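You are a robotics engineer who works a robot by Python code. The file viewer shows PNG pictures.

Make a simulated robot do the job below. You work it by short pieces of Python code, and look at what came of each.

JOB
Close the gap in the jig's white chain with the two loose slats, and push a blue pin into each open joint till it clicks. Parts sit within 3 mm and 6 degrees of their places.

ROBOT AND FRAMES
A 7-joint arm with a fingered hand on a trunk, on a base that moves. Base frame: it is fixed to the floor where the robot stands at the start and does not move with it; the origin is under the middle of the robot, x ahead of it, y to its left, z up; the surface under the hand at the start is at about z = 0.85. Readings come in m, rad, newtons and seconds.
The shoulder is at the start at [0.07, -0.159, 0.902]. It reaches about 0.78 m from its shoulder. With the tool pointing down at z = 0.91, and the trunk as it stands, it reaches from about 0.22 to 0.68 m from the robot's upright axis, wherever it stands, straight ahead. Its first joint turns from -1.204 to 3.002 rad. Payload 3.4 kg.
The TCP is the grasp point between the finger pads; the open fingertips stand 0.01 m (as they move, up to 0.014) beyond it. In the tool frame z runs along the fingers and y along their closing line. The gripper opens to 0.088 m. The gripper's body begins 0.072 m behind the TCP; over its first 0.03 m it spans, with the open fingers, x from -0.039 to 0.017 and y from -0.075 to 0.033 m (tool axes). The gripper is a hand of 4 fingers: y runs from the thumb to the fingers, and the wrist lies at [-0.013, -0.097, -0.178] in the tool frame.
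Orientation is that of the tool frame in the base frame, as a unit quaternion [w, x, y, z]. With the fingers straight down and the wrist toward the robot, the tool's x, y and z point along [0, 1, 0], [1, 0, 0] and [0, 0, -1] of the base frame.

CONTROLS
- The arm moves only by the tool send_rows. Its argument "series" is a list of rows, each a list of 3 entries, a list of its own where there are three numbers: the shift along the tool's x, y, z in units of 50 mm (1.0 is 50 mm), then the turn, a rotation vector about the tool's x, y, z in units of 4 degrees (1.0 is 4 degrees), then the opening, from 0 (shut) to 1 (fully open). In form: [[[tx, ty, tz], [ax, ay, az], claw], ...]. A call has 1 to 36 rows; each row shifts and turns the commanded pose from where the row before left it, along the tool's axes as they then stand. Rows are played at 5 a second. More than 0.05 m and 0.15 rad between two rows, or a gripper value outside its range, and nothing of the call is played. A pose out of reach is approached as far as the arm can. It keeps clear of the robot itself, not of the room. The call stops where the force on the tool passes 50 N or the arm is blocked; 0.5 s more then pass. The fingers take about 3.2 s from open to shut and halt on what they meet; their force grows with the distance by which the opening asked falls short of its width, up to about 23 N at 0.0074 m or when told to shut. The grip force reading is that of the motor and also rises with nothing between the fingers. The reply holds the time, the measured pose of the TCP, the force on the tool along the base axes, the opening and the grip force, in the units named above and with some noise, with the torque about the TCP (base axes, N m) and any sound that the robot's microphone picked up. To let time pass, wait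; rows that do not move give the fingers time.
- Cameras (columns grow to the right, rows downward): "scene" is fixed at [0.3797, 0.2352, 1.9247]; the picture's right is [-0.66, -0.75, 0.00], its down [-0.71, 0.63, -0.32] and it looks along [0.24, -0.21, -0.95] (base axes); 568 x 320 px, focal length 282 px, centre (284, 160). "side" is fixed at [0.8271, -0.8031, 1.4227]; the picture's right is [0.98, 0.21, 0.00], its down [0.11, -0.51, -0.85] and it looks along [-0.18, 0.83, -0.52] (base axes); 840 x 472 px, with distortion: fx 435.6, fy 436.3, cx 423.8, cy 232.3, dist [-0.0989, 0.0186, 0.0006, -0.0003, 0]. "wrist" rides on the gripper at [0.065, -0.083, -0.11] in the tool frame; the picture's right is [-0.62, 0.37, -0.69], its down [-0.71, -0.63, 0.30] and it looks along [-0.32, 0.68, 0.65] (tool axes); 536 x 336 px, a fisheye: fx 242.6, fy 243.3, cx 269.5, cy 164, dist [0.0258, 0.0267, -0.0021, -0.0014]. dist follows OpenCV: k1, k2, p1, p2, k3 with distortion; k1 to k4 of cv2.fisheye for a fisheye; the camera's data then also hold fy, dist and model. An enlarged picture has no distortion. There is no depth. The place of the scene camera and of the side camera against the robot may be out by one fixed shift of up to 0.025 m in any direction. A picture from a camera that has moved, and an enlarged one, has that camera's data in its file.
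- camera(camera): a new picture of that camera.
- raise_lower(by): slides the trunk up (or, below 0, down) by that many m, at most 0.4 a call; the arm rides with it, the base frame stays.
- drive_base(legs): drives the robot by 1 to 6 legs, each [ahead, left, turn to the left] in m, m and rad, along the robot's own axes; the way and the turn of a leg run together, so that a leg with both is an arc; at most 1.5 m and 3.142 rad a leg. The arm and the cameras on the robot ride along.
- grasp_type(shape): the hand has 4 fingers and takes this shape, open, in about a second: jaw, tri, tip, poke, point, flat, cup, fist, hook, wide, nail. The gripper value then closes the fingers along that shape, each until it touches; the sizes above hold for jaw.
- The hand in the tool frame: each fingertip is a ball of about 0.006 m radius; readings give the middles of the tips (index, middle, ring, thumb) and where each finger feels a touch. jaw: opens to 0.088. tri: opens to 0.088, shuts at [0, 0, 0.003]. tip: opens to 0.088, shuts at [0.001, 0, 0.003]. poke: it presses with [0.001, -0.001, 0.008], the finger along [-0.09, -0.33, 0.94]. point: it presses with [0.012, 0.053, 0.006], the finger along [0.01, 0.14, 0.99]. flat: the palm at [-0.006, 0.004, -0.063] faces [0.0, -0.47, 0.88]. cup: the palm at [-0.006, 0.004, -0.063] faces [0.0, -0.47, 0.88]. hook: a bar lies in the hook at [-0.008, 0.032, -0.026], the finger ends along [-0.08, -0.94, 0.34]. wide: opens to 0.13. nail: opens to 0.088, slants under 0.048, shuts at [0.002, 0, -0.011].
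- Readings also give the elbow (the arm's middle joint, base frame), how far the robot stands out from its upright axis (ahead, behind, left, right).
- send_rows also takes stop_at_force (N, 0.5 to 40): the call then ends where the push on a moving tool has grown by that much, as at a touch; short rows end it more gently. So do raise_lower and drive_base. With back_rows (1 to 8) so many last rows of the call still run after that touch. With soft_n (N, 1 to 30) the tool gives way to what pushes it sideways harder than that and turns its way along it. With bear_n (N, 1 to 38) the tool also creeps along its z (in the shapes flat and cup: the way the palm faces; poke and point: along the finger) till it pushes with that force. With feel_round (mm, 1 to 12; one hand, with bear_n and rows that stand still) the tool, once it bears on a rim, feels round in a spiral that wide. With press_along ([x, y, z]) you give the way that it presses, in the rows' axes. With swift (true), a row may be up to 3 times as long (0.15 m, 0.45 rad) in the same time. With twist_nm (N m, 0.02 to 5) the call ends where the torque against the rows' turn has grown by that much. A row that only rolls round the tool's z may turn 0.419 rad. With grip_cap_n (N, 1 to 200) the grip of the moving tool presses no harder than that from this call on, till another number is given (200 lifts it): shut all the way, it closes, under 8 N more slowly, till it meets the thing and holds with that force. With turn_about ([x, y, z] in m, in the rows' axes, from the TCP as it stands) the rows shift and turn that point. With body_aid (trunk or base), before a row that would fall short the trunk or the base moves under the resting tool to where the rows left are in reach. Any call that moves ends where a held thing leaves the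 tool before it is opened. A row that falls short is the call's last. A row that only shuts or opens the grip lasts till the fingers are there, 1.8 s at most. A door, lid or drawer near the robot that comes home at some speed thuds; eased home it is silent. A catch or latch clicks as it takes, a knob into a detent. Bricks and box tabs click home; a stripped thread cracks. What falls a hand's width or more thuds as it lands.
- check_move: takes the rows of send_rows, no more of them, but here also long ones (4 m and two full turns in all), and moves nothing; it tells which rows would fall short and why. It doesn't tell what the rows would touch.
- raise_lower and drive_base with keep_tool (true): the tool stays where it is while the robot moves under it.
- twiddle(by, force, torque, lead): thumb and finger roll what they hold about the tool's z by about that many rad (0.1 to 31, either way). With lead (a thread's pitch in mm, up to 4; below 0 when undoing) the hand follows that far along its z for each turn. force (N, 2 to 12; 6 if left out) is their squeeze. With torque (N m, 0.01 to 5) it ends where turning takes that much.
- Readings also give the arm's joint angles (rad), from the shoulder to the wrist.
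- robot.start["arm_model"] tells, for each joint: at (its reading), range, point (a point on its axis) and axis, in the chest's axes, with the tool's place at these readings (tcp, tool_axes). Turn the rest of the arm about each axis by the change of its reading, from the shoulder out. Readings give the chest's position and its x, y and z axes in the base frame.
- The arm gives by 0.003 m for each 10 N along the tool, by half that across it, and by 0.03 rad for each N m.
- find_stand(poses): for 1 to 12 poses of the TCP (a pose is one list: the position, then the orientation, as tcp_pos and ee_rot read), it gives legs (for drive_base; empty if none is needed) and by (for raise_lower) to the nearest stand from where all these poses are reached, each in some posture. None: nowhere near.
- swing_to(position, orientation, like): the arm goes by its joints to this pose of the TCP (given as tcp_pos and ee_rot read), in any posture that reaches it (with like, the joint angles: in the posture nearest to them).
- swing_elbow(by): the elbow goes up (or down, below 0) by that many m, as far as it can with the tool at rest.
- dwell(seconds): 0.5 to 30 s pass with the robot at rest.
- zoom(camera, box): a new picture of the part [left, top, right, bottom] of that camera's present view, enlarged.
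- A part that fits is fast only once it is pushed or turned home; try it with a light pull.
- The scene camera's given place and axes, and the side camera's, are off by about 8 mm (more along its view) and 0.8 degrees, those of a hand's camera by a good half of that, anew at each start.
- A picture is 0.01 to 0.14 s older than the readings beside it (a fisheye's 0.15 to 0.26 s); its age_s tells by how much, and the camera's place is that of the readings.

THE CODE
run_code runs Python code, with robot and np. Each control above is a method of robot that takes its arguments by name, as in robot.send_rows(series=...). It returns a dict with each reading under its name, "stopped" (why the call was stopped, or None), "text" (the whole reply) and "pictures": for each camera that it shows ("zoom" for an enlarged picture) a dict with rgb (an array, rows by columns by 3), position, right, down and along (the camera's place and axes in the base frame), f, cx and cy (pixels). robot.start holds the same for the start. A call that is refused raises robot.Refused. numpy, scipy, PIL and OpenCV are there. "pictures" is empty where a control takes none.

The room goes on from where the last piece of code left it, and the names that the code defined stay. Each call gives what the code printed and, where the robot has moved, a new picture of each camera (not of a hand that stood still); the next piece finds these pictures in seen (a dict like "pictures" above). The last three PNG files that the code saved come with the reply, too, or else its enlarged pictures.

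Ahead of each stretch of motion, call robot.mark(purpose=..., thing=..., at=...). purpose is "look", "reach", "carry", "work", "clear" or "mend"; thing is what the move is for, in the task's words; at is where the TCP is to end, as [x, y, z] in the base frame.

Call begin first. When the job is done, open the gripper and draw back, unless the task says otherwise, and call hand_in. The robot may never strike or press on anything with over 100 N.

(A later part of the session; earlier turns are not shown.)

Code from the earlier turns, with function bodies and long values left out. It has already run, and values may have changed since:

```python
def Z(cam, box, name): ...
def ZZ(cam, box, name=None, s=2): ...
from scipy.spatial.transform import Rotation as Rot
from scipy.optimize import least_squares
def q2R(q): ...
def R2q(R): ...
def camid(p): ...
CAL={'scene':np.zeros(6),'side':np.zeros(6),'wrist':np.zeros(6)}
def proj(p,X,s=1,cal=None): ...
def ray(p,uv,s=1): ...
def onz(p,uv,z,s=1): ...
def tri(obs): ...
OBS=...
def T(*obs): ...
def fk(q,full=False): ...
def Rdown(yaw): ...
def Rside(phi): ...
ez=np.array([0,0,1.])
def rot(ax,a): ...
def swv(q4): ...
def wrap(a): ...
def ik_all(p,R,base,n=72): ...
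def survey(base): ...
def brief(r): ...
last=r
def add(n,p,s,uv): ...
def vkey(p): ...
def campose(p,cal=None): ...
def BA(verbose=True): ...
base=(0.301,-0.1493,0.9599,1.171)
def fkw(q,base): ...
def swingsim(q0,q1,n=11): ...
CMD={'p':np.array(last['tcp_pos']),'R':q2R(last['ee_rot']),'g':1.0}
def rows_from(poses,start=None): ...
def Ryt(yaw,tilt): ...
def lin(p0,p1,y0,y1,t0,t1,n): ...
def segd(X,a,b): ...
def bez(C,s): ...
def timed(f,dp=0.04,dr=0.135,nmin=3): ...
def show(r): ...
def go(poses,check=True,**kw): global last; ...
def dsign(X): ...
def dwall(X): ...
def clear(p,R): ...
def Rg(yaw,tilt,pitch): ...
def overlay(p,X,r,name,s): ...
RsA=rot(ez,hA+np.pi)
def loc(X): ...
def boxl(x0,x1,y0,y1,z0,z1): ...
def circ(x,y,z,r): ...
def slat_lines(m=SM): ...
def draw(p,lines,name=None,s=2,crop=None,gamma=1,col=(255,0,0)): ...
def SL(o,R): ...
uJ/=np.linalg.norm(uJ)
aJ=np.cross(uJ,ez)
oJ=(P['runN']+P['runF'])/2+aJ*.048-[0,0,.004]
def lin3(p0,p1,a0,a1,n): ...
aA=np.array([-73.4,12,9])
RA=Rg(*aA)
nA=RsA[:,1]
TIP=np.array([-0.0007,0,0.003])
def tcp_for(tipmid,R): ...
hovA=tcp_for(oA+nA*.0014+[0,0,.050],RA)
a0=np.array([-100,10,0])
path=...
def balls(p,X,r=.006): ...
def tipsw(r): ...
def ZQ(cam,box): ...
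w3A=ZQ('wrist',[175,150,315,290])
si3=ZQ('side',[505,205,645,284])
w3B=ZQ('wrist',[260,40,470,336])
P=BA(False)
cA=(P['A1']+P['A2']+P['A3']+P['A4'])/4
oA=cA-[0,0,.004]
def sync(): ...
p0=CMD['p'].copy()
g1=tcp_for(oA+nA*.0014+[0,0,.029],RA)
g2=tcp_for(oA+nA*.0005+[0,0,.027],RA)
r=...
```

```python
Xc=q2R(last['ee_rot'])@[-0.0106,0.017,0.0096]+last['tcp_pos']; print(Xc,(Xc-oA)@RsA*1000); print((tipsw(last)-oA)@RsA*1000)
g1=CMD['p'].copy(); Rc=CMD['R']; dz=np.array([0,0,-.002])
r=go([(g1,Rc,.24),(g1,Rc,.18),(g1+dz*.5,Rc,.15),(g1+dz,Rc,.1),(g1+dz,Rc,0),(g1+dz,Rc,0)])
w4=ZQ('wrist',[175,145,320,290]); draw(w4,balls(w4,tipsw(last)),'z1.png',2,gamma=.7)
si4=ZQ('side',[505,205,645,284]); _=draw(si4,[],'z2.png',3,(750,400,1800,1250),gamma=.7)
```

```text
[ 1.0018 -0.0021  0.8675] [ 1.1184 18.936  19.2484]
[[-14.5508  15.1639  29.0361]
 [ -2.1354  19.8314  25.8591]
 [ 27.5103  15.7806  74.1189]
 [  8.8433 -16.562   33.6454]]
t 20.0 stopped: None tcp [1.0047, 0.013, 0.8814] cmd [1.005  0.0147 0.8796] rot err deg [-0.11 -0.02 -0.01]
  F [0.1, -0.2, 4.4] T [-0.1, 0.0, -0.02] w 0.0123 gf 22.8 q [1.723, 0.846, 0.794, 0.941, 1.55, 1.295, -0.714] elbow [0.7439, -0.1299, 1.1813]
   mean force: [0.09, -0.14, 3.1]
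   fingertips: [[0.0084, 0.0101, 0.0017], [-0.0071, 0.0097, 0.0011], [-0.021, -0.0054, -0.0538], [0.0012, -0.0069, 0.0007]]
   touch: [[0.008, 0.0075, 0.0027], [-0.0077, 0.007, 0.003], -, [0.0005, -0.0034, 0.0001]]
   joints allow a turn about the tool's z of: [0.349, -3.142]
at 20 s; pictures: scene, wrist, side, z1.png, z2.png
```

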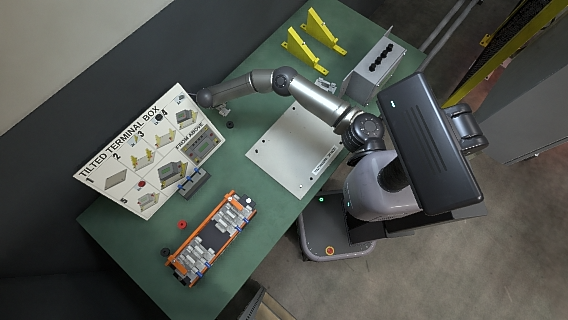

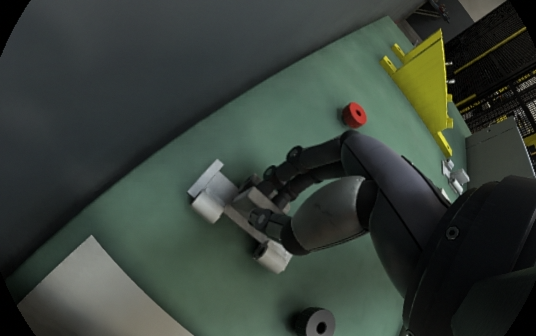

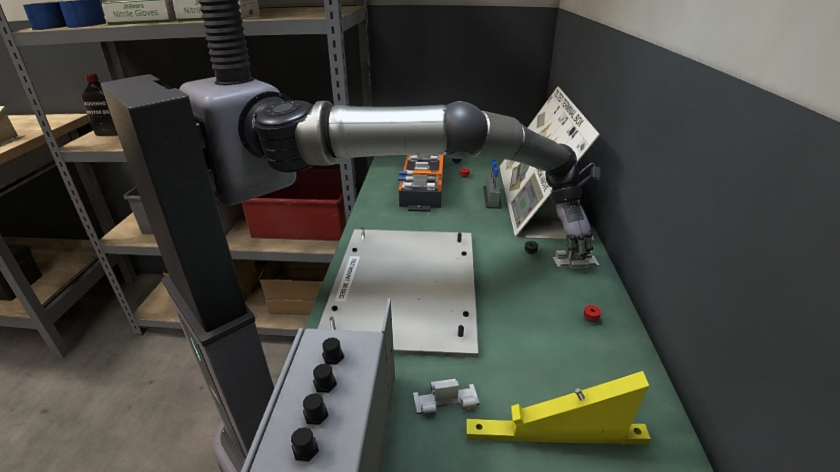

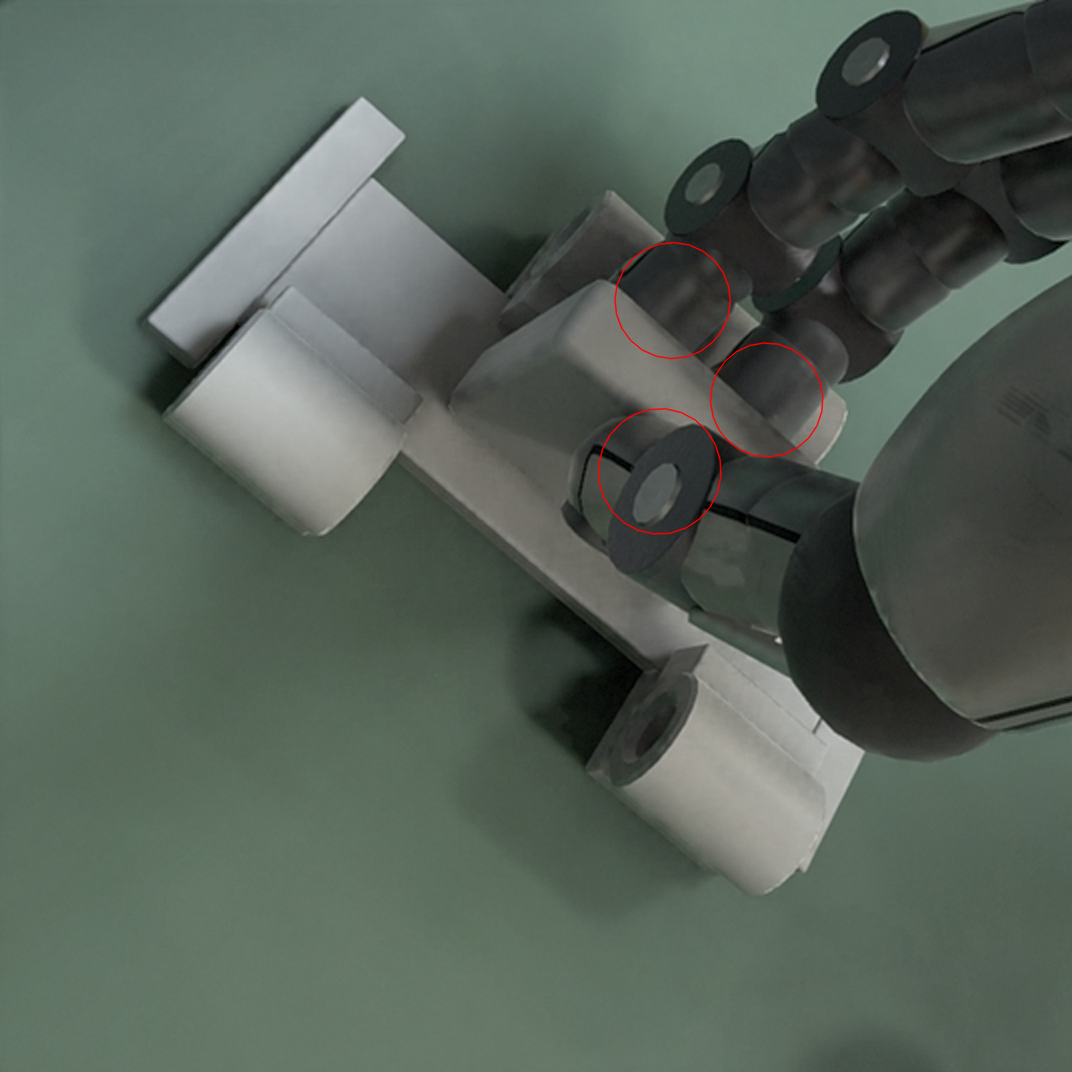

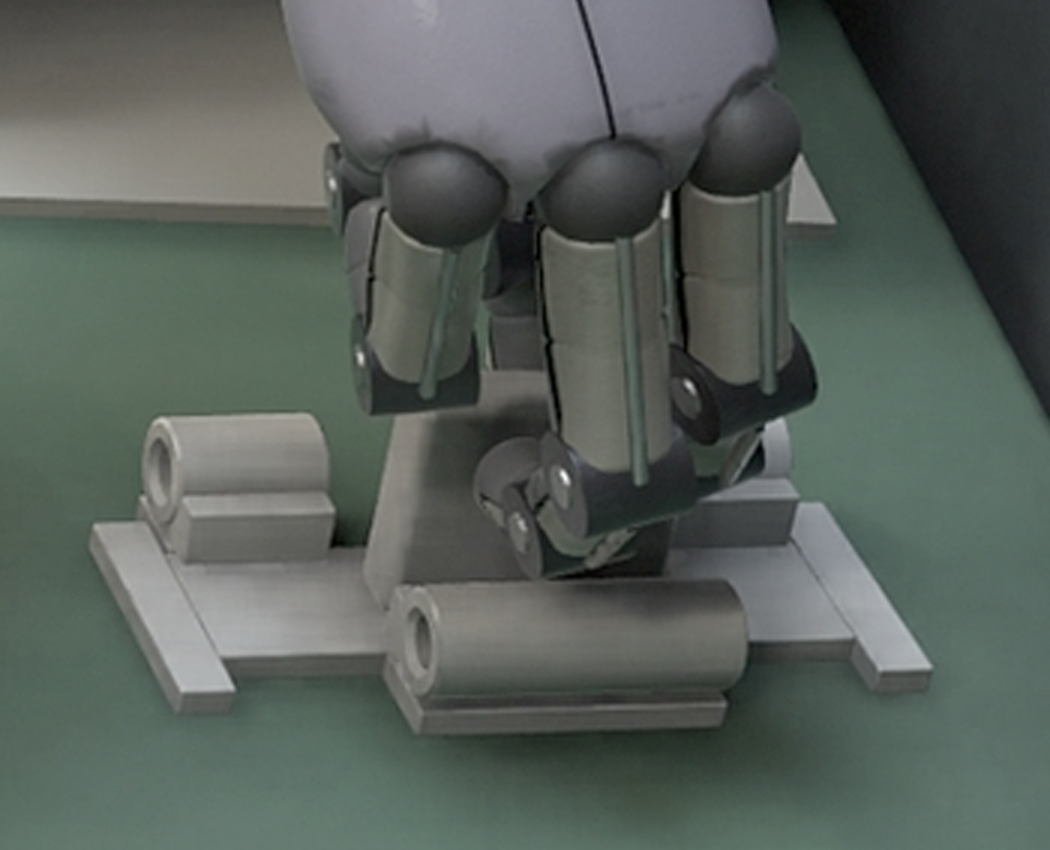

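```python
def fitpose(obs,o0,R0_,prior=None):
    def res(x):
        R=rot(x[3:],1)@R0_; r=[((proj(p,np.array(X)/1000@R.T+o0+x[:3],s)-np.array(uv))/s).ravel() for p,s,X,uv in obs]
        if prior is not None: r.append(x/prior*0.6)
        return np.concatenate(r)
    s=least_squares(res,np.zeros(6),x_scale=.01); print('fit rms px',np.sqrt(np.mean(s.fun**2)).round(2))
    return o0+s.x[:3],rot(s.x[3:],1)@R0_
W_=18.1
obs=[(w4,2,[(-48,W_,4),(-41,W_,4),(-48,-W_,4),(-41,-W_,4),(-40.5,11.2,4),(48,-W_,4)],[(362,97),(406,135),(146,320),(191,361),(373,178),(806,870)]),
(si4,3,[(48,-W_,4),(48,W_,4),(41,W_,4),(-48,W_,4),(-41,W_,4),(-48,-W_,4)],np.array([(93,524),(180,694),(236,692),(934,669),(879,672),(821,502)])+[750,400])]
o,R=fitpose(obs,oA,RsA); print(o,Rot.from_matrix(R).as_euler('ZYX',degrees=True))
def inhand(o,R,r):
    Rt=q2R(r['ee_rot']); t=Rt.T@(o-r['tcp_pos']); M=Rt.T@R; print('in hand',t*1000,Rot.from_matrix(M@np.diag([-1,1,-1.])).as_rotvec(degrees=True)); return t,M
tH,MH=inhand(o,R,last)
def jigframe():
    global uJ,aJ,oJ,RJ
    uJ=P['boltF']-P['boltN']; uJ[2]=0; uJ/=np.linalg.norm(uJ); aJ=np.cross(uJ,ez); oJ=(P['runN']+P['runF'])/2+aJ*.048-[0,0,.004]; RJ=np.array([aJ,uJ,ez]).T
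    print(oJ,np.degrees(np.arctan2(aJ[1],aJ[0])))
jigframe()
def tool_for(o,R): Rt=R@MH.T; return o-Rt@tH,Rt
def carry(p0,R0_,ctrl,p1,R1,yawtot,g,ease=lambda s:s):
    Rres=Rot.from_matrix((rot(ez,yawtot)@R0_).T@R1).as_rotvec()
    return lambda s:(bez([p0]+ctrl+[p1],s),rot(ez,yawtot*ease(s))@R0_@rot(Rres,ease(s)),g(s) if callable(g) else g)
for sl in(-.01905,.01905):
    p1,R1=tool_for(oJ+uJ*sl+[0,0,.045],RJ)
    p0=CMD['p']; f=carry(p0,CMD['R'],[p0+[-.02,-.03,.08],[.70,.0,1.06],p1+[0,-.03,.07]],p1,R1,np.radians(172),0)
    path=timed(f,dp=.035,dr=.125); print(len(path),robot.check_move(series=rows_from(path+[(p1-[0,0,.047],R1,0)]))['text'])
    o_,L=ik_all(p1,R1,base)
    for m,q,e in o_[::2]:
        if m>0.1: print(round(m,2),np.round(q,2),np.round(e,2))
for p,R_,g in path: print(np.round(p,3),np.round(np.array(clear(p,R_))*1000))
```

```text
fit rms px 1.06
[1.0042 0.0132 0.848 ] [-165.1966   -0.0424    0.0242]
in hand [-7.3661  4.7843 32.2778] [ -9.2606 -11.9053   2.5871]
[0.5839 0.3488 0.8985] 8.555543446008052
27 would fall short: row 28 (row 28: joint 7 at its end (1 is at the shoulder); short by 0.024 m and 0.0 rad; another posture of the arm reaches the last pose; with body_aid the robot looks for a place from which the rows are in reach)
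fingertips at the last pose, as now bent (base frame): [[0.575, 0.338, 0.927], [0.591, 0.341, 0.925], [0.616, 0.339, 0.978], [0.586, 0.323, 0.929]]
0.49 [ 2.14  0.09  0.51  1.3  -0.05 -0.61 -0.54] [0.62 0.02 1.3 ]
0.58 [ 2.08  0.18  0.66  1.3  -0.34 -0.63 -0.37] [0.64 0.01 1.29]
0.62 [ 2.04  0.22  0.73  1.3  -0.47 -0.65 -0.29] [0.65 0.   1.28]
0.66 [ 2.    0.26  0.81  1.3  -0.6  -0.68 -0.22] [0.66 0.   1.27]
0.69 [ 1.96  0.29  0.89  1.3  -0.72 -0.71 -0.15] [ 0.67 -0.    1.26]
0.72 [ 1.91  0.32  0.97  1.3  -0.83 -0.75 -0.1 ] [ 0.68 -0.01  1.25]
0.78 [ 1.81  0.38  1.14  1.3  -1.03 -0.83 -0.01] [ 0.69 -0.01  1.23]
0.81 [ 1.7   0.41  1.32  1.3  -1.21 -0.92  0.05] [ 0.69 -0.01  1.2 ]
0.83 [ 1.59  0.43  1.51  1.3  -1.37 -1.02  0.08] [ 0.7  -0.02  1.17]
0.83 [ 1.47  0.42  1.7   1.3  -1.52 -1.12  0.1 ] [ 0.7  -0.02  1.15]
0.69 [ 1.35  0.4   1.88  1.3  -1.66 -1.23  0.1 ] [ 0.69 -0.02  1.12]
0.51 [ 1.25  0.36  2.06  1.3  -1.79 -1.33  0.08] [ 0.68 -0.01  1.1 ]
0.34 [ 1.15  0.3   2.23  1.3  -1.93 -1.43  0.05] [ 0.67 -0.01  1.08]
0.18 [ 1.07  0.23  2.38  1.3  -2.06 -1.52  0.01] [ 0.65 -0.    1.06]
0.13 [ 2.24 -0.27  0.04  1.3  -2.29  0.76  2.07] [0.54 0.05 1.32]
0.18 [ 2.23 -0.22  0.1   1.3  -2.4   0.72  2.13] [0.55 0.04 1.32]
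0.23 [ 2.23 -0.17  0.17  1.3  -2.51  0.69  2.19] [0.56 0.04 1.32]
0.22 [ 2.21 -0.11  0.24  1.3  -2.64  0.66  2.26] [0.58 0.03 1.32]
0.44 [ 2.16  0.04  0.44  1.3   0.09 -0.61 -0.63] [0.61 0.02 1.31]
27 would fall short: row 26, 27, 28 (row 26: joint 7 at its end (1 is at the shoulder); short by 0.004 m and 0.035 rad; another posture of the arm reaches the last pose; with body_aid the robot looks for a place from which the rows are in reach)
fingertips at the last pose, as now bent (base frame): [[0.57, 0.376, 0.927], [0.585, 0.379, 0.925], [0.611, 0.377, 0.978], [0.58, 0.361, 0.929]]
0.39 [ 2.03 -0.01  0.53  1.05 -0.06 -0.72 -0.51] [0.61 0.04 1.27]
0.46 [ 1.98  0.06  0.68  1.05 -0.31 -0.73 -0.38] [0.62 0.04 1.26]
0.5 [ 1.95  0.1   0.76  1.05 -0.43 -0.75 -0.33] [0.63 0.03 1.25]
0.53 [ 1.91  0.13  0.84  1.05 -0.54 -0.77 -0.27] [0.64 0.03 1.25]
0.56 [ 1.88  0.16  0.92  1.05 -0.65 -0.79 -0.22] [0.64 0.03 1.24]
0.58 [ 1.84  0.18  1.    1.05 -0.76 -0.82 -0.17] [0.65 0.03 1.23]
0.61 [ 1.8   0.2   1.08  1.05 -0.86 -0.85 -0.13] [0.65 0.02 1.22]
0.64 [ 1.72  0.24  1.25  1.05 -1.06 -0.92 -0.07] [0.66 0.02 1.2 ]
0.66 [ 1.63  0.26  1.42  1.05 -1.23 -1.   -0.03] [0.67 0.02 1.18]
0.67 [ 1.54  0.27  1.6   1.05 -1.4  -1.08 -0.  ] [0.67 0.02 1.16]
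0.66 [ 1.44  0.26  1.77  1.05 -1.55 -1.17  0.01] [0.66 0.02 1.14]
0.62 [ 1.36  0.23  1.94  1.05 -1.7  -1.26  0.  ] [0.66 0.02 1.12]
0.46 [ 1.27  0.19  2.11  1.05 -1.85 -1.34 -0.02] [0.65 0.02 1.1 ]
0.29 [ 1.2   0.14  2.27  1.05 -2.   -1.42 -0.05] [0.64 0.03 1.09]
0.14 [ 1.14  0.08  2.43  1.05 -2.14 -1.5  -0.09] [0.62 0.03 1.07]
0.14 [ 2.11 -0.26  0.09  1.05  0.66 -0.8  -0.87] [0.55 0.06 1.29]
0.18 [ 2.1  -0.22  0.17  1.05  0.55 -0.77 -0.82] [0.56 0.06 1.29]
0.23 [ 2.09 -0.18  0.24  1.05  0.43 -0.75 -0.76] [0.57 0.05 1.28]
0.27 [ 2.08 -0.13  0.31  1.05  0.31 -0.74 -0.7 ] [0.58 0.05 1.28]
0.31 [ 2.07 -0.09  0.38  1.05  0.19 -0.72 -0.64] [0.59 0.05 1.28]
[1.004 0.013 0.884] [ 21.  36. 532.]
[0.999 0.01  0.893] [ 10.  47. 520.]
[0.989 0.007 0.906] [ -1.  67. 499.]
[0.975 0.006 0.919] [  6.  91. 477.]
[0.958 0.006 0.932] [ 32. 105. 454.]
[0.938 0.009 0.945] [ 63. 121. 431.]
[0.916 0.014 0.957] [ 85. 139. 408.]
[0.893 0.021 0.968] [ 95. 158. 387.]
[0.868 0.031 0.979] [ 98. 179. 368.]
[0.842 0.043 0.989] [107. 200. 351.]
[0.817 0.058 0.998] [121. 222. 337.]
[0.791 0.075 1.006] [139. 243. 327.]
[0.765 0.094 1.012] [157. 263. 321.]
[0.741 0.115 1.018] [174. 280. 320.]
[0.717 0.138 1.022] [190. 296. 323.]
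[0.695 0.163 1.025] [205. 311. 331.]
[0.674 0.188 1.026] [217. 325. 343.]
[0.655 0.214 1.026] [228. 338. 359.]
[0.638 0.239 1.025] [238. 350. 378.]
[0.623 0.265 1.022] [245. 360. 399.]
[0.61  0.289 1.018] [251. 369. 421.]
[0.599 0.311 1.012] [254. 376. 444.]
[0.591 0.331 1.005] [256. 376. 467.]
[0.585 0.348 0.997] [257. 369. 488.]
[0.582 0.36  0.988] [255. 362. 507.]
[0.581 0.366 0.981] [254. 356. 518.]
[0.581 0.368 0.977] [252. 353. 523.]
at 20 s; pictures: scene, wrist, side
```

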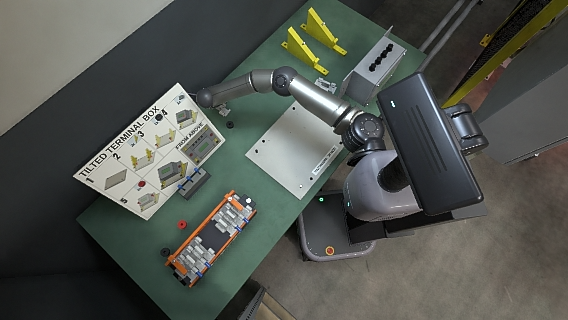

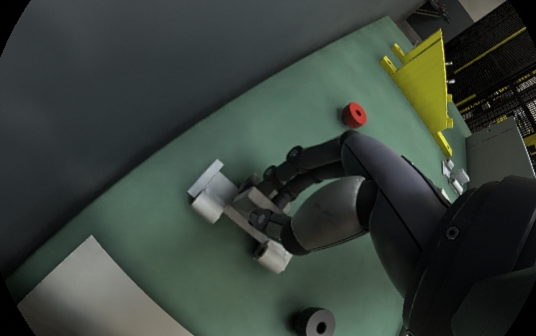

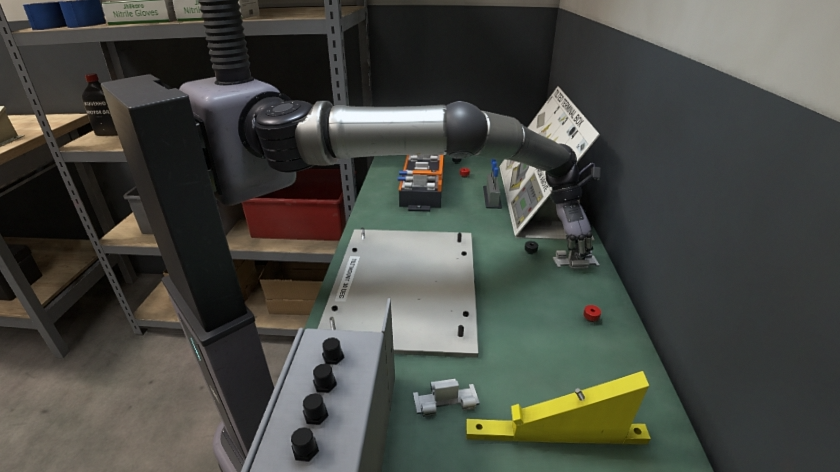

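```python
p0=CMD['p'].copy(); R0c=CMD['R'].copy(); qn=np.array(last['joint angles'])
def near(p,R,q,n=72):
    o_,L=ik_all(p,R,base,n); return min(o_,key=lambda x:np.linalg.norm(x[1]-q))[1]
res=[]
for mid,dyaw in (([.95,-.02,.95],15),([.90,-.02,.98],30),([.85,.0,1.0],60),([.75,.08,1.02],100),([.66,.2,1.03],140)):
    Rm=rot(ez,np.radians(dyaw))@R0c; qm=near(mid,Rm,qn-[0,0,0,0,0,0,np.radians(dyaw)*.8],36)
    for hz in (.07,):
        p1,R1=tool_for(oJ+uJ*.019+[0,0,hz],RJ); o_,L=ik_all(p1,R1,base,36); rr=[]
        for m,q,e in o_:
            if m<0.25: continue
            W=[fkw(qm+(q-qm)*t,base) for t in np.linspace(0,1,15)]
            ps=np.array([w[0] for w in W]); ln=np.linalg.norm(np.diff(ps,axis=0),axis=1).sum()
            u=(ps[-1]-ps[0]); u/=np.linalg.norm(u); dev=np.linalg.norm(np.cross(ps-ps[0],u),axis=1).max()
            tilt=max(np.degrees(np.arccos((w[1]@MH)[2,2])) for w in W)
            rr.append((ln+np.linalg.norm(p0-mid),dev,tilt,dsign(ps).min(),m,q))
        rr.sort(key=lambda x:x[0]); print(mid,dyaw,np.round(qm,2))
        for x in rr[:3]: print('   ',np.round(x[:5],3),np.round(x[5],2))
```

```text
code31:15: RuntimeWarning: invalid value encountered in arccos
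  tilt=max(np.degrees(np.arccos((w[1]@MH)[2,2])) for w in W)
[0.95, -0.02, 0.95] 15 [ 2.18  1.2   0.67  1.57  1.28  1.42 -0.75]
    [ 0.857  0.222 37.579  0.001  0.323] [ 2.11 -0.08  0.41  1.05  0.16 -0.77 -0.6 ]
    [ 0.877  0.232 41.141  0.003  0.402] [ 2.07  0.    0.56  1.05 -0.08 -0.76 -0.48]
    [ 0.896  0.242 44.555  0.008  0.474] [ 2.02  0.07  0.71  1.05 -0.32 -0.78 -0.36]
[0.9, -0.02, 0.98] 30 [ 2.21  1.43  0.86  1.87  1.11  1.57 -0.93]
    [ 0.854  0.205 37.12   0.014  0.323] [ 2.11 -0.08  0.41  1.05  0.16 -0.77 -0.6 ]
    [ 0.88   0.218 41.643  0.014  0.402] [ 2.07  0.    0.56  1.05 -0.08 -0.76 -0.48]
    [ 0.906  0.232 45.978  0.015  0.474] [ 2.02  0.07  0.71  1.05 -0.32 -0.78 -0.36]
[0.85, 0.0, 1.0] 60 [ 2.94  0.71 -0.26  2.09  1.51  0.68 -1.12]
    [ 0.793  0.156 28.326  0.086  0.59 ] [ 1.88  0.19  1.03  1.05 -0.76 -0.87 -0.16]
    [ 0.795  0.149 28.864  0.09   0.63 ] [ 1.8   0.23  1.19  1.05 -0.96 -0.93 -0.09]
    [ 0.797  0.163 27.713  0.083  0.538] [ 1.95  0.14  0.86  1.05 -0.55 -0.82 -0.25]
[0.75, 0.08, 1.02] 100 [ 2.44  1.4   0.77  2.21  1.29  1.21 -1.75]
    [ 0.792  0.156 32.142  0.135  0.323] [ 2.11 -0.08  0.41  1.05  0.16 -0.77 -0.6 ]
    [ 0.815  0.167 36.363  0.139  0.402] [ 2.07  0.    0.56  1.05 -0.08 -0.76 -0.48]
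    [ 0.839  0.18  40.46   0.141  0.474] [ 2.02  0.07  0.71  1.05 -0.32 -0.78 -0.36]
[0.66, 0.2, 1.03] 140 [ 1.95  0.98  1.25  1.95  1.56  1.01 -2.3 ]
    [ 0.735  0.083 32.338  0.223  0.323] [ 2.11 -0.08  0.41  1.05  0.16 -0.77 -0.6 ]
    [ 0.769  0.099 36.186  0.224  0.402] [ 2.07  0.    0.56  1.05 -0.08 -0.76 -0.48]
    [ 0.803  0.115 40.043  0.225  0.474] [ 2.02  0.07  0.71  1.05 -0.32 -0.78 -0.36]
at 20 s; pictures: none, as the robot has not moved
```

```python
mid=np.array([.655,.19,1.03])
sm=lambda s:np.clip((s-.1)/.9,0,1)**1.3
f=carry(p0,R0c,[p0+[-.012,-.05,.075],[.80,-.04,1.02]],mid,rot(ez,np.radians(140))@R0c,np.radians(140),0,sm)
path=timed(f,dp=.035,dr=.125)
print(len(path),[np.round(np.array(clear(p,R_))*1000).astype(int).tolist() for p,R_,g in path]); print(np.array([p for p,_,_ in path[:6]]))
assert min(clear(p,R_)[0] for p,R_,g in path)>0.012
robot.mark(purpose='carry',thing='far loose slat',at=tool_for(oJ+uJ*.019,RJ)[0].tolist())
r=go(path); st5=r
w5=ZQ('wrist',[175,145,320,290]); _=draw(w5,[l@q2R(r['ee_rot']).T+r['tcp_pos'] for l in SL(tH,MH)],'z1.png',2,gamma=.8)
```

```text
23 [[23, 35, 531], [15, 47, 514], [14, 73, 487], [28, 98, 462], [50, 122, 439], [75, 135, 417], [101, 149, 397], [118, 163, 379], [124, 177, 362], [125, 191, 347], [129, 205, 334], [134, 220, 324], [141, 235, 315], [150, 248, 309], [160, 259, 305], [167, 271, 304], [177, 282, 305], [188, 293, 310], [199, 305, 317], [210, 316, 328], [221, 328, 341], [228, 335, 352], [231, 339, 358]]
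[[ 1.0026  0.0087  0.8889]
 [ 0.993  -0.0012  0.9065]
 [ 0.9779 -0.0084  0.9231]
 [ 0.9626 -0.0118  0.9356]
 [ 0.9465 -0.0132  0.9465]
 [ 0.9299 -0.0127  0.9561]]
t 25.2 stopped: None tcp [0.6531, 0.1901, 1.029] cmd [0.655 0.19  1.03 ] rot err deg [ 0.1  -0.08  0.12]
  F [-0.1, 0.0, -0.3] T [-0.02, 0.01, -0.01] w 0.0115 gf 23.0 q [2.22, 0.932, 0.942, 2.005, 1.653, 0.862, -2.269] elbow [0.7329, -0.1766, 1.2723]
   fingertips: [[0.0064, 0.0106, 0.0031], [-0.0076, 0.0086, 0.0004], [-0.0209, -0.003, -0.0552], [0.0018, -0.007, 0.0002]]
   touch: [[0.0059, 0.0084, 0.0031], [-0.0068, 0.0049, 0.002], -, [0.0008, -0.0027, 0.0004]]
   joints allow a turn about the tool's z of: [6.109, -0.349]
at 25 s; pictures: scene, wrist, side, z1.png
```

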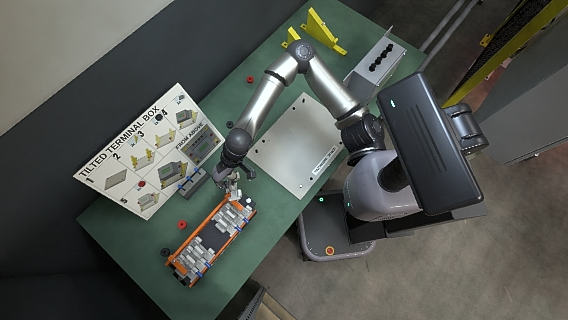

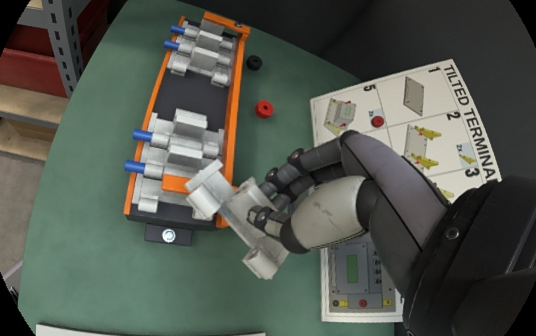

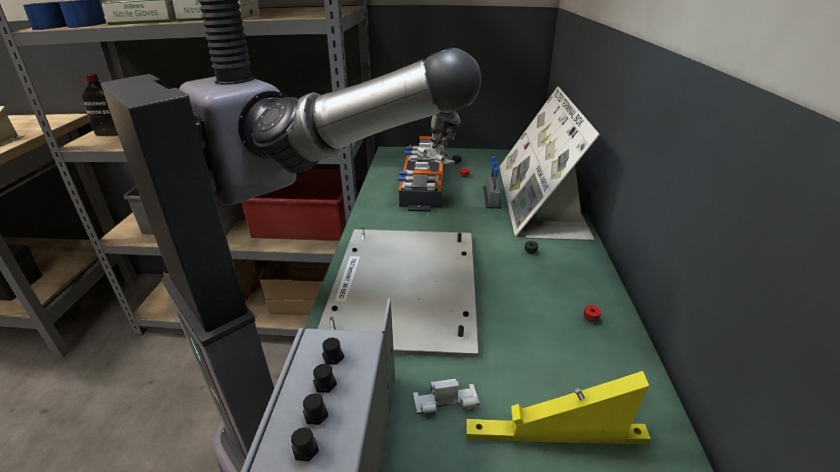

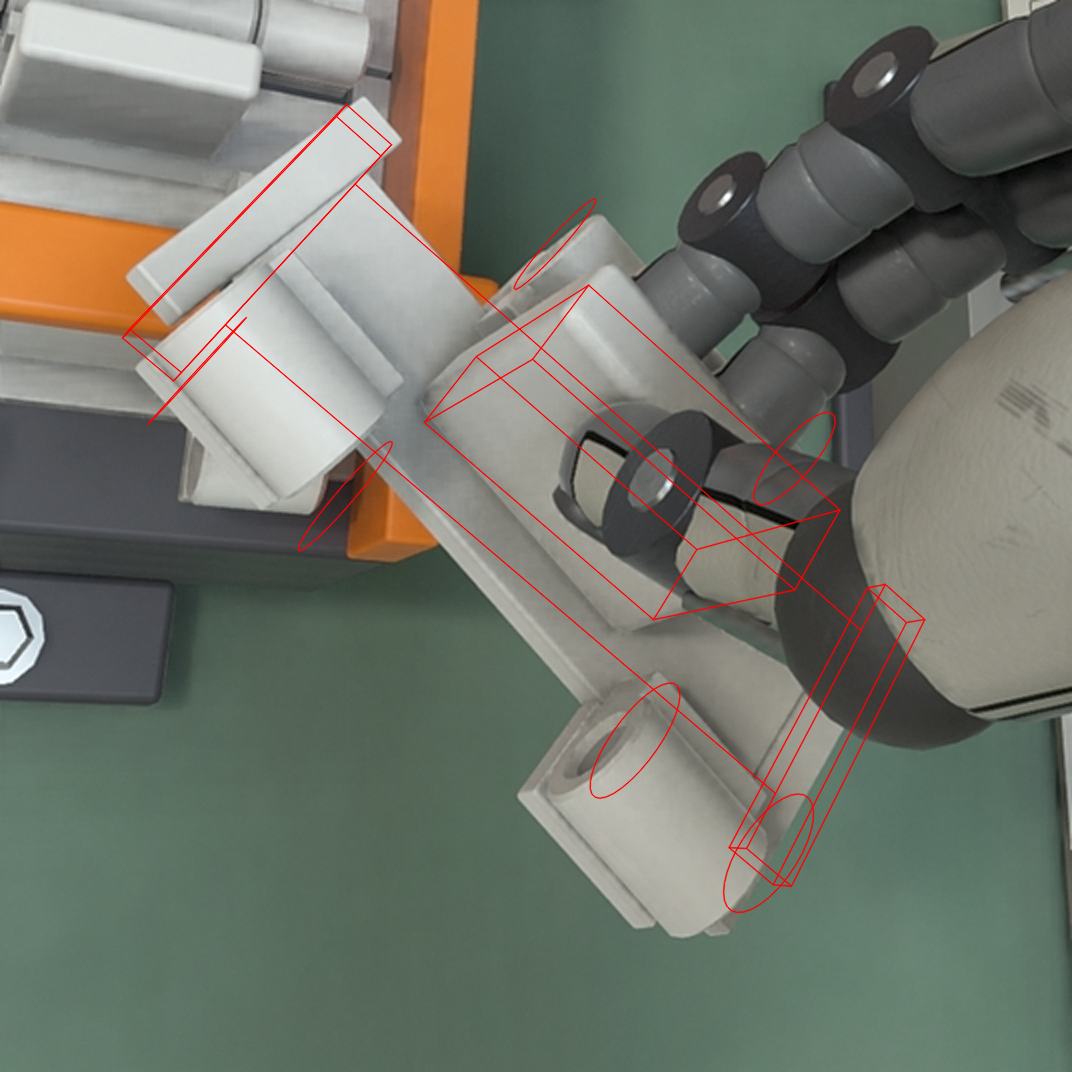

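```python
draw(w5,[],'z1.png',2,gamma=1.3)
si5=ZQ('side',[370,115,510,194]); draw(si5,[],'z2.png',4,(900,300,2200,1300),gamma=.8)
w5J=ZQ('wrist',[115,10,285,250]); _=draw(w5J,[],'z3.png',2)
w5K=ZQ('wrist',[140,45,250,150])
```

```text
at 25 s; pictures: z1.png, z2.png, z3.png
```

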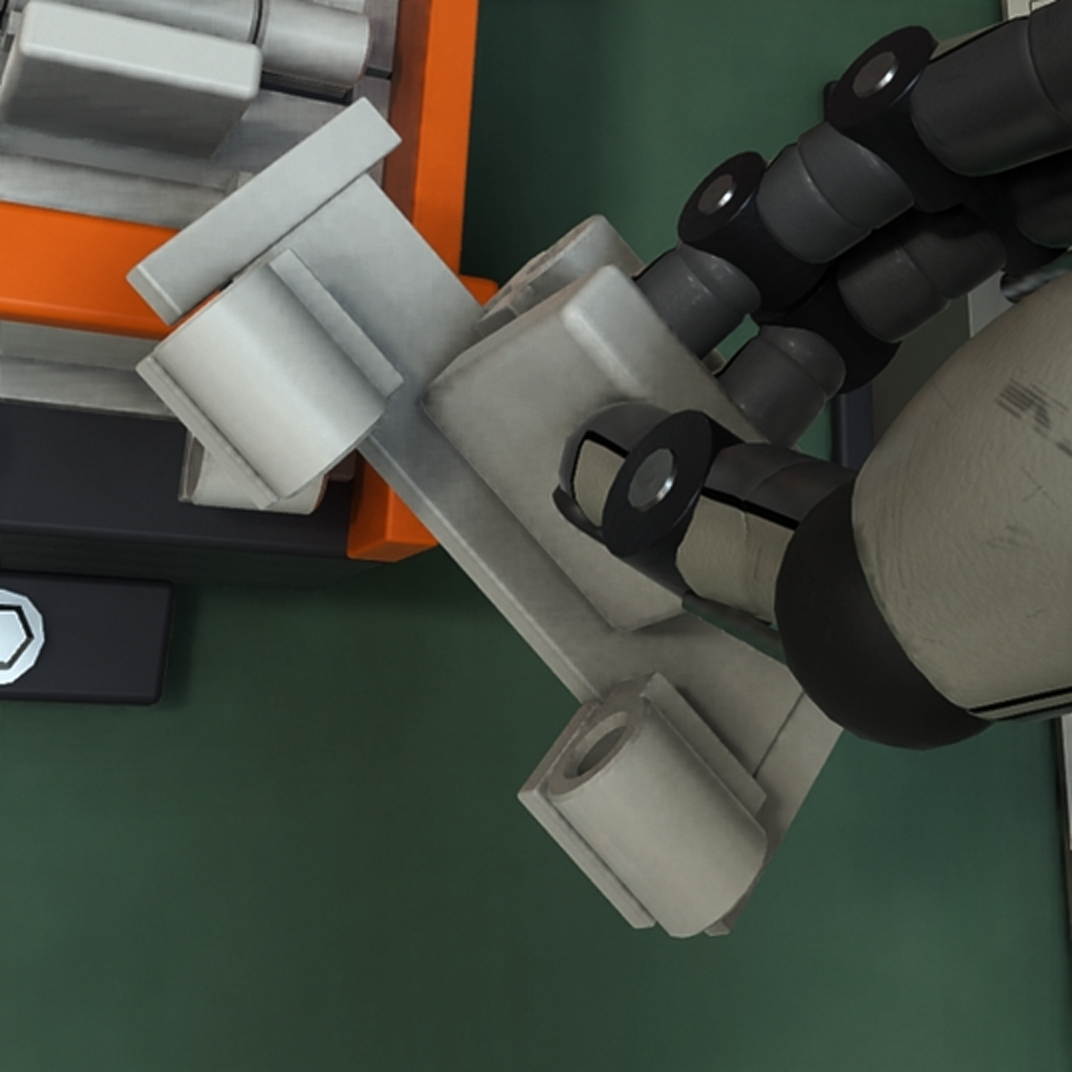

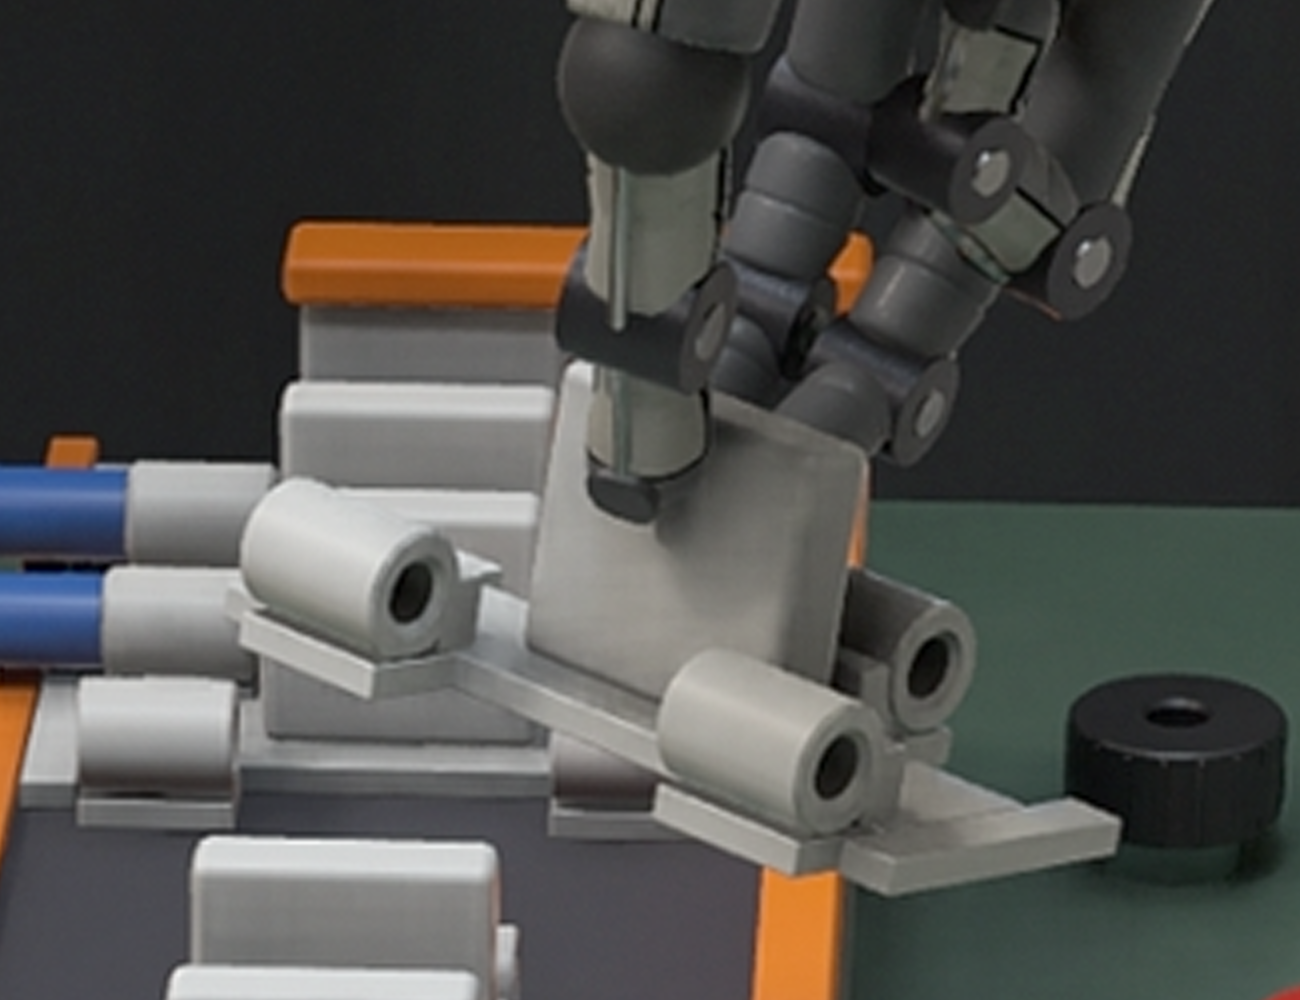

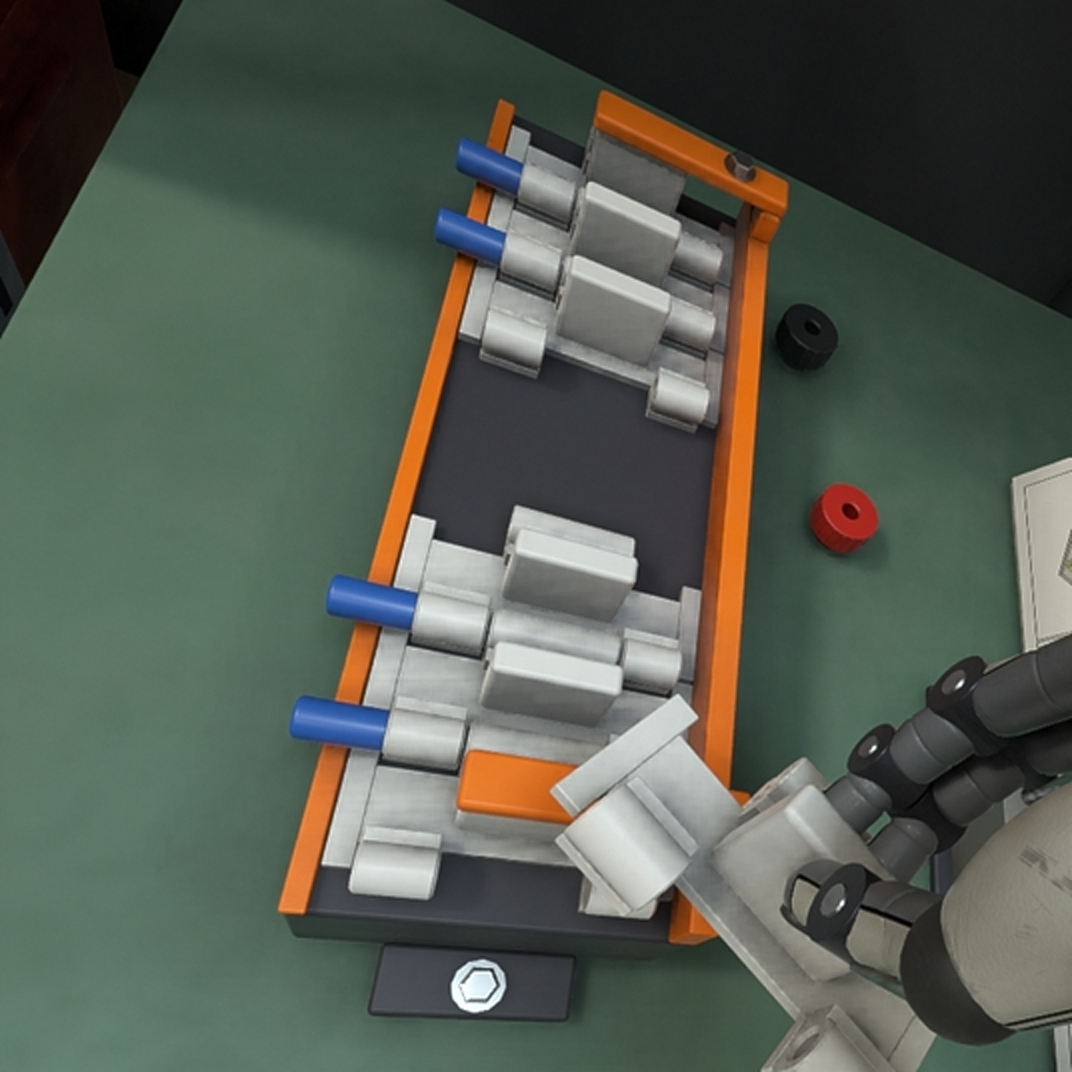

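```python
for n,uv in dict(boltB=(482,984),nutR2=(850,511),nutK2=(814,327),boltF=(743,160),rail1=(279,910),rail2=(305,911),runN=(413,514),runF=(460,331)).items(): add(n,w5J,2,uv)
add('hS1',w5,2,(730,929)); add('hS1',si5,4,(888+900,866+300))
add('hS2',w5,2,(268,508)); add('hS2',si5,4,(371+900,698+300))
add('hS3',w5,2,(517,794)); add('hS3',si5,4,(652+900,809+300))
P=BA(False); print(CAL['wrist'],CAL['scene'],CAL['side'],CAL[vkey(w5J)],np.linalg.norm(P['boltN']-P['boltF'])/7); jigframe()
for k in ['boltB','nutR2','nutK2','boltF','rail1','runN','runF','hS1','hS2','hS3']: print(k,P[k],np.round([np.linalg.norm(proj(p,P[k],s_)-uv) for p,s_,uv in OBS[k]],1))
def slat_w(r): Rt=q2R(r['ee_rot']); return Rt@tH+r['tcp_pos'],Rt@MH
obs=[(w5,2,[(-48,W_,4),(-41,W_,4),(-48,-W_,4),(-41,-W_,4),(-40.5,11.2,4),(48,-W_,4)],[(362,97),(402,140),(136,266),(180,316),(366,172),(730,929)]),
(si5,4,[(48,-W_,4),(48,W_,4),(41,W_,4),(40,-19.05,11),(-20.3,-19.05,11),(19.4,19.05,11)],np.array([(888,866),(1121,820),(1070,799),(840,766),(411,591),(934,665)])+[900,300])]
o,R=fitpose(obs,*slat_w(last)); print(o,Rot.from_matrix(R).as_euler('ZYX',degrees=True)); print((P['hS2']-o)@R*1000,(P['hS3']-o)@R*1000)
tH,MH=inhand(o,R,last)
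inhand(*fitpose(obs[:1],o,R),last)
draw(w5,SL(o,R),'z1.png',2)
JL=lambda: sum([SL(oJ+uJ*.0381*k,RJ) for k in(-2.5,-1.5,1.5,2.5)],[])
_=draw(w5K,JL(),'z2.png',2)
```

```text
[-0.0028 -0.0034 -0.0102 -0.0039 -0.0022  0.0043] [ 0.0144 -0.0063  0.0079  0.0047  0.0114  0.001 ] [ 0.0047  0.0169 -0.0108 -0.0051 -0.0013  0.0018] [-0.      0.0001 -0.0002 -0.0033 -0.0004  0.0025] 0.03815019282526192
[0.5839 0.3494 0.8983] 8.542902882739742
boltB [0.6097 0.1747 0.8619] [1.1 1.6 2.6 0.8 2.5]
nutR2 [0.7011 0.4119 0.8704] [0.4 0.4 2.9 0.6 0.6 1. ]
nutK2 [0.6623 0.5123 0.8705] [0.2 0.2 0.4 1.3]
boltF [0.5996 0.487  0.9457] [0.3 0.2 0.1 0.1 1.1]
rail1 [0.5538 0.179  0.9009] [0.9 0.5 1.4 0.8]
runN [0.5422 0.3038 0.9022] [1.1 0.3 1.3 0.9 2.7 0.4]
runF [0.5307 0.3809 0.9024] [0.5 0.1 0.9 0.2]
hS1 [0.6807 0.1465 1.0008] [0.3 1. ]
hS2 [0.6202 0.1781 1.0015] [0.2 1.1]
hS3 [0.6535 0.1559 1.0007] [0.7 8.9]
fit rms px 0.97
[0.6494 0.1867 0.9961] [-32.518    2.0346  -9.9293]
[-20.2214 -23.3801   0.6533] [ 19.8193 -24.3522   1.1705]
in hand [-4.8982  0.6129 32.9414] [-0.2791 -8.3166 10.5614]
fit rms px 0.34
in hand [-5.2481  1.2816 34.0405] [-0.8777 -9.153  10.9662]
at 25 s; pictures: z1.png, z2.png
```

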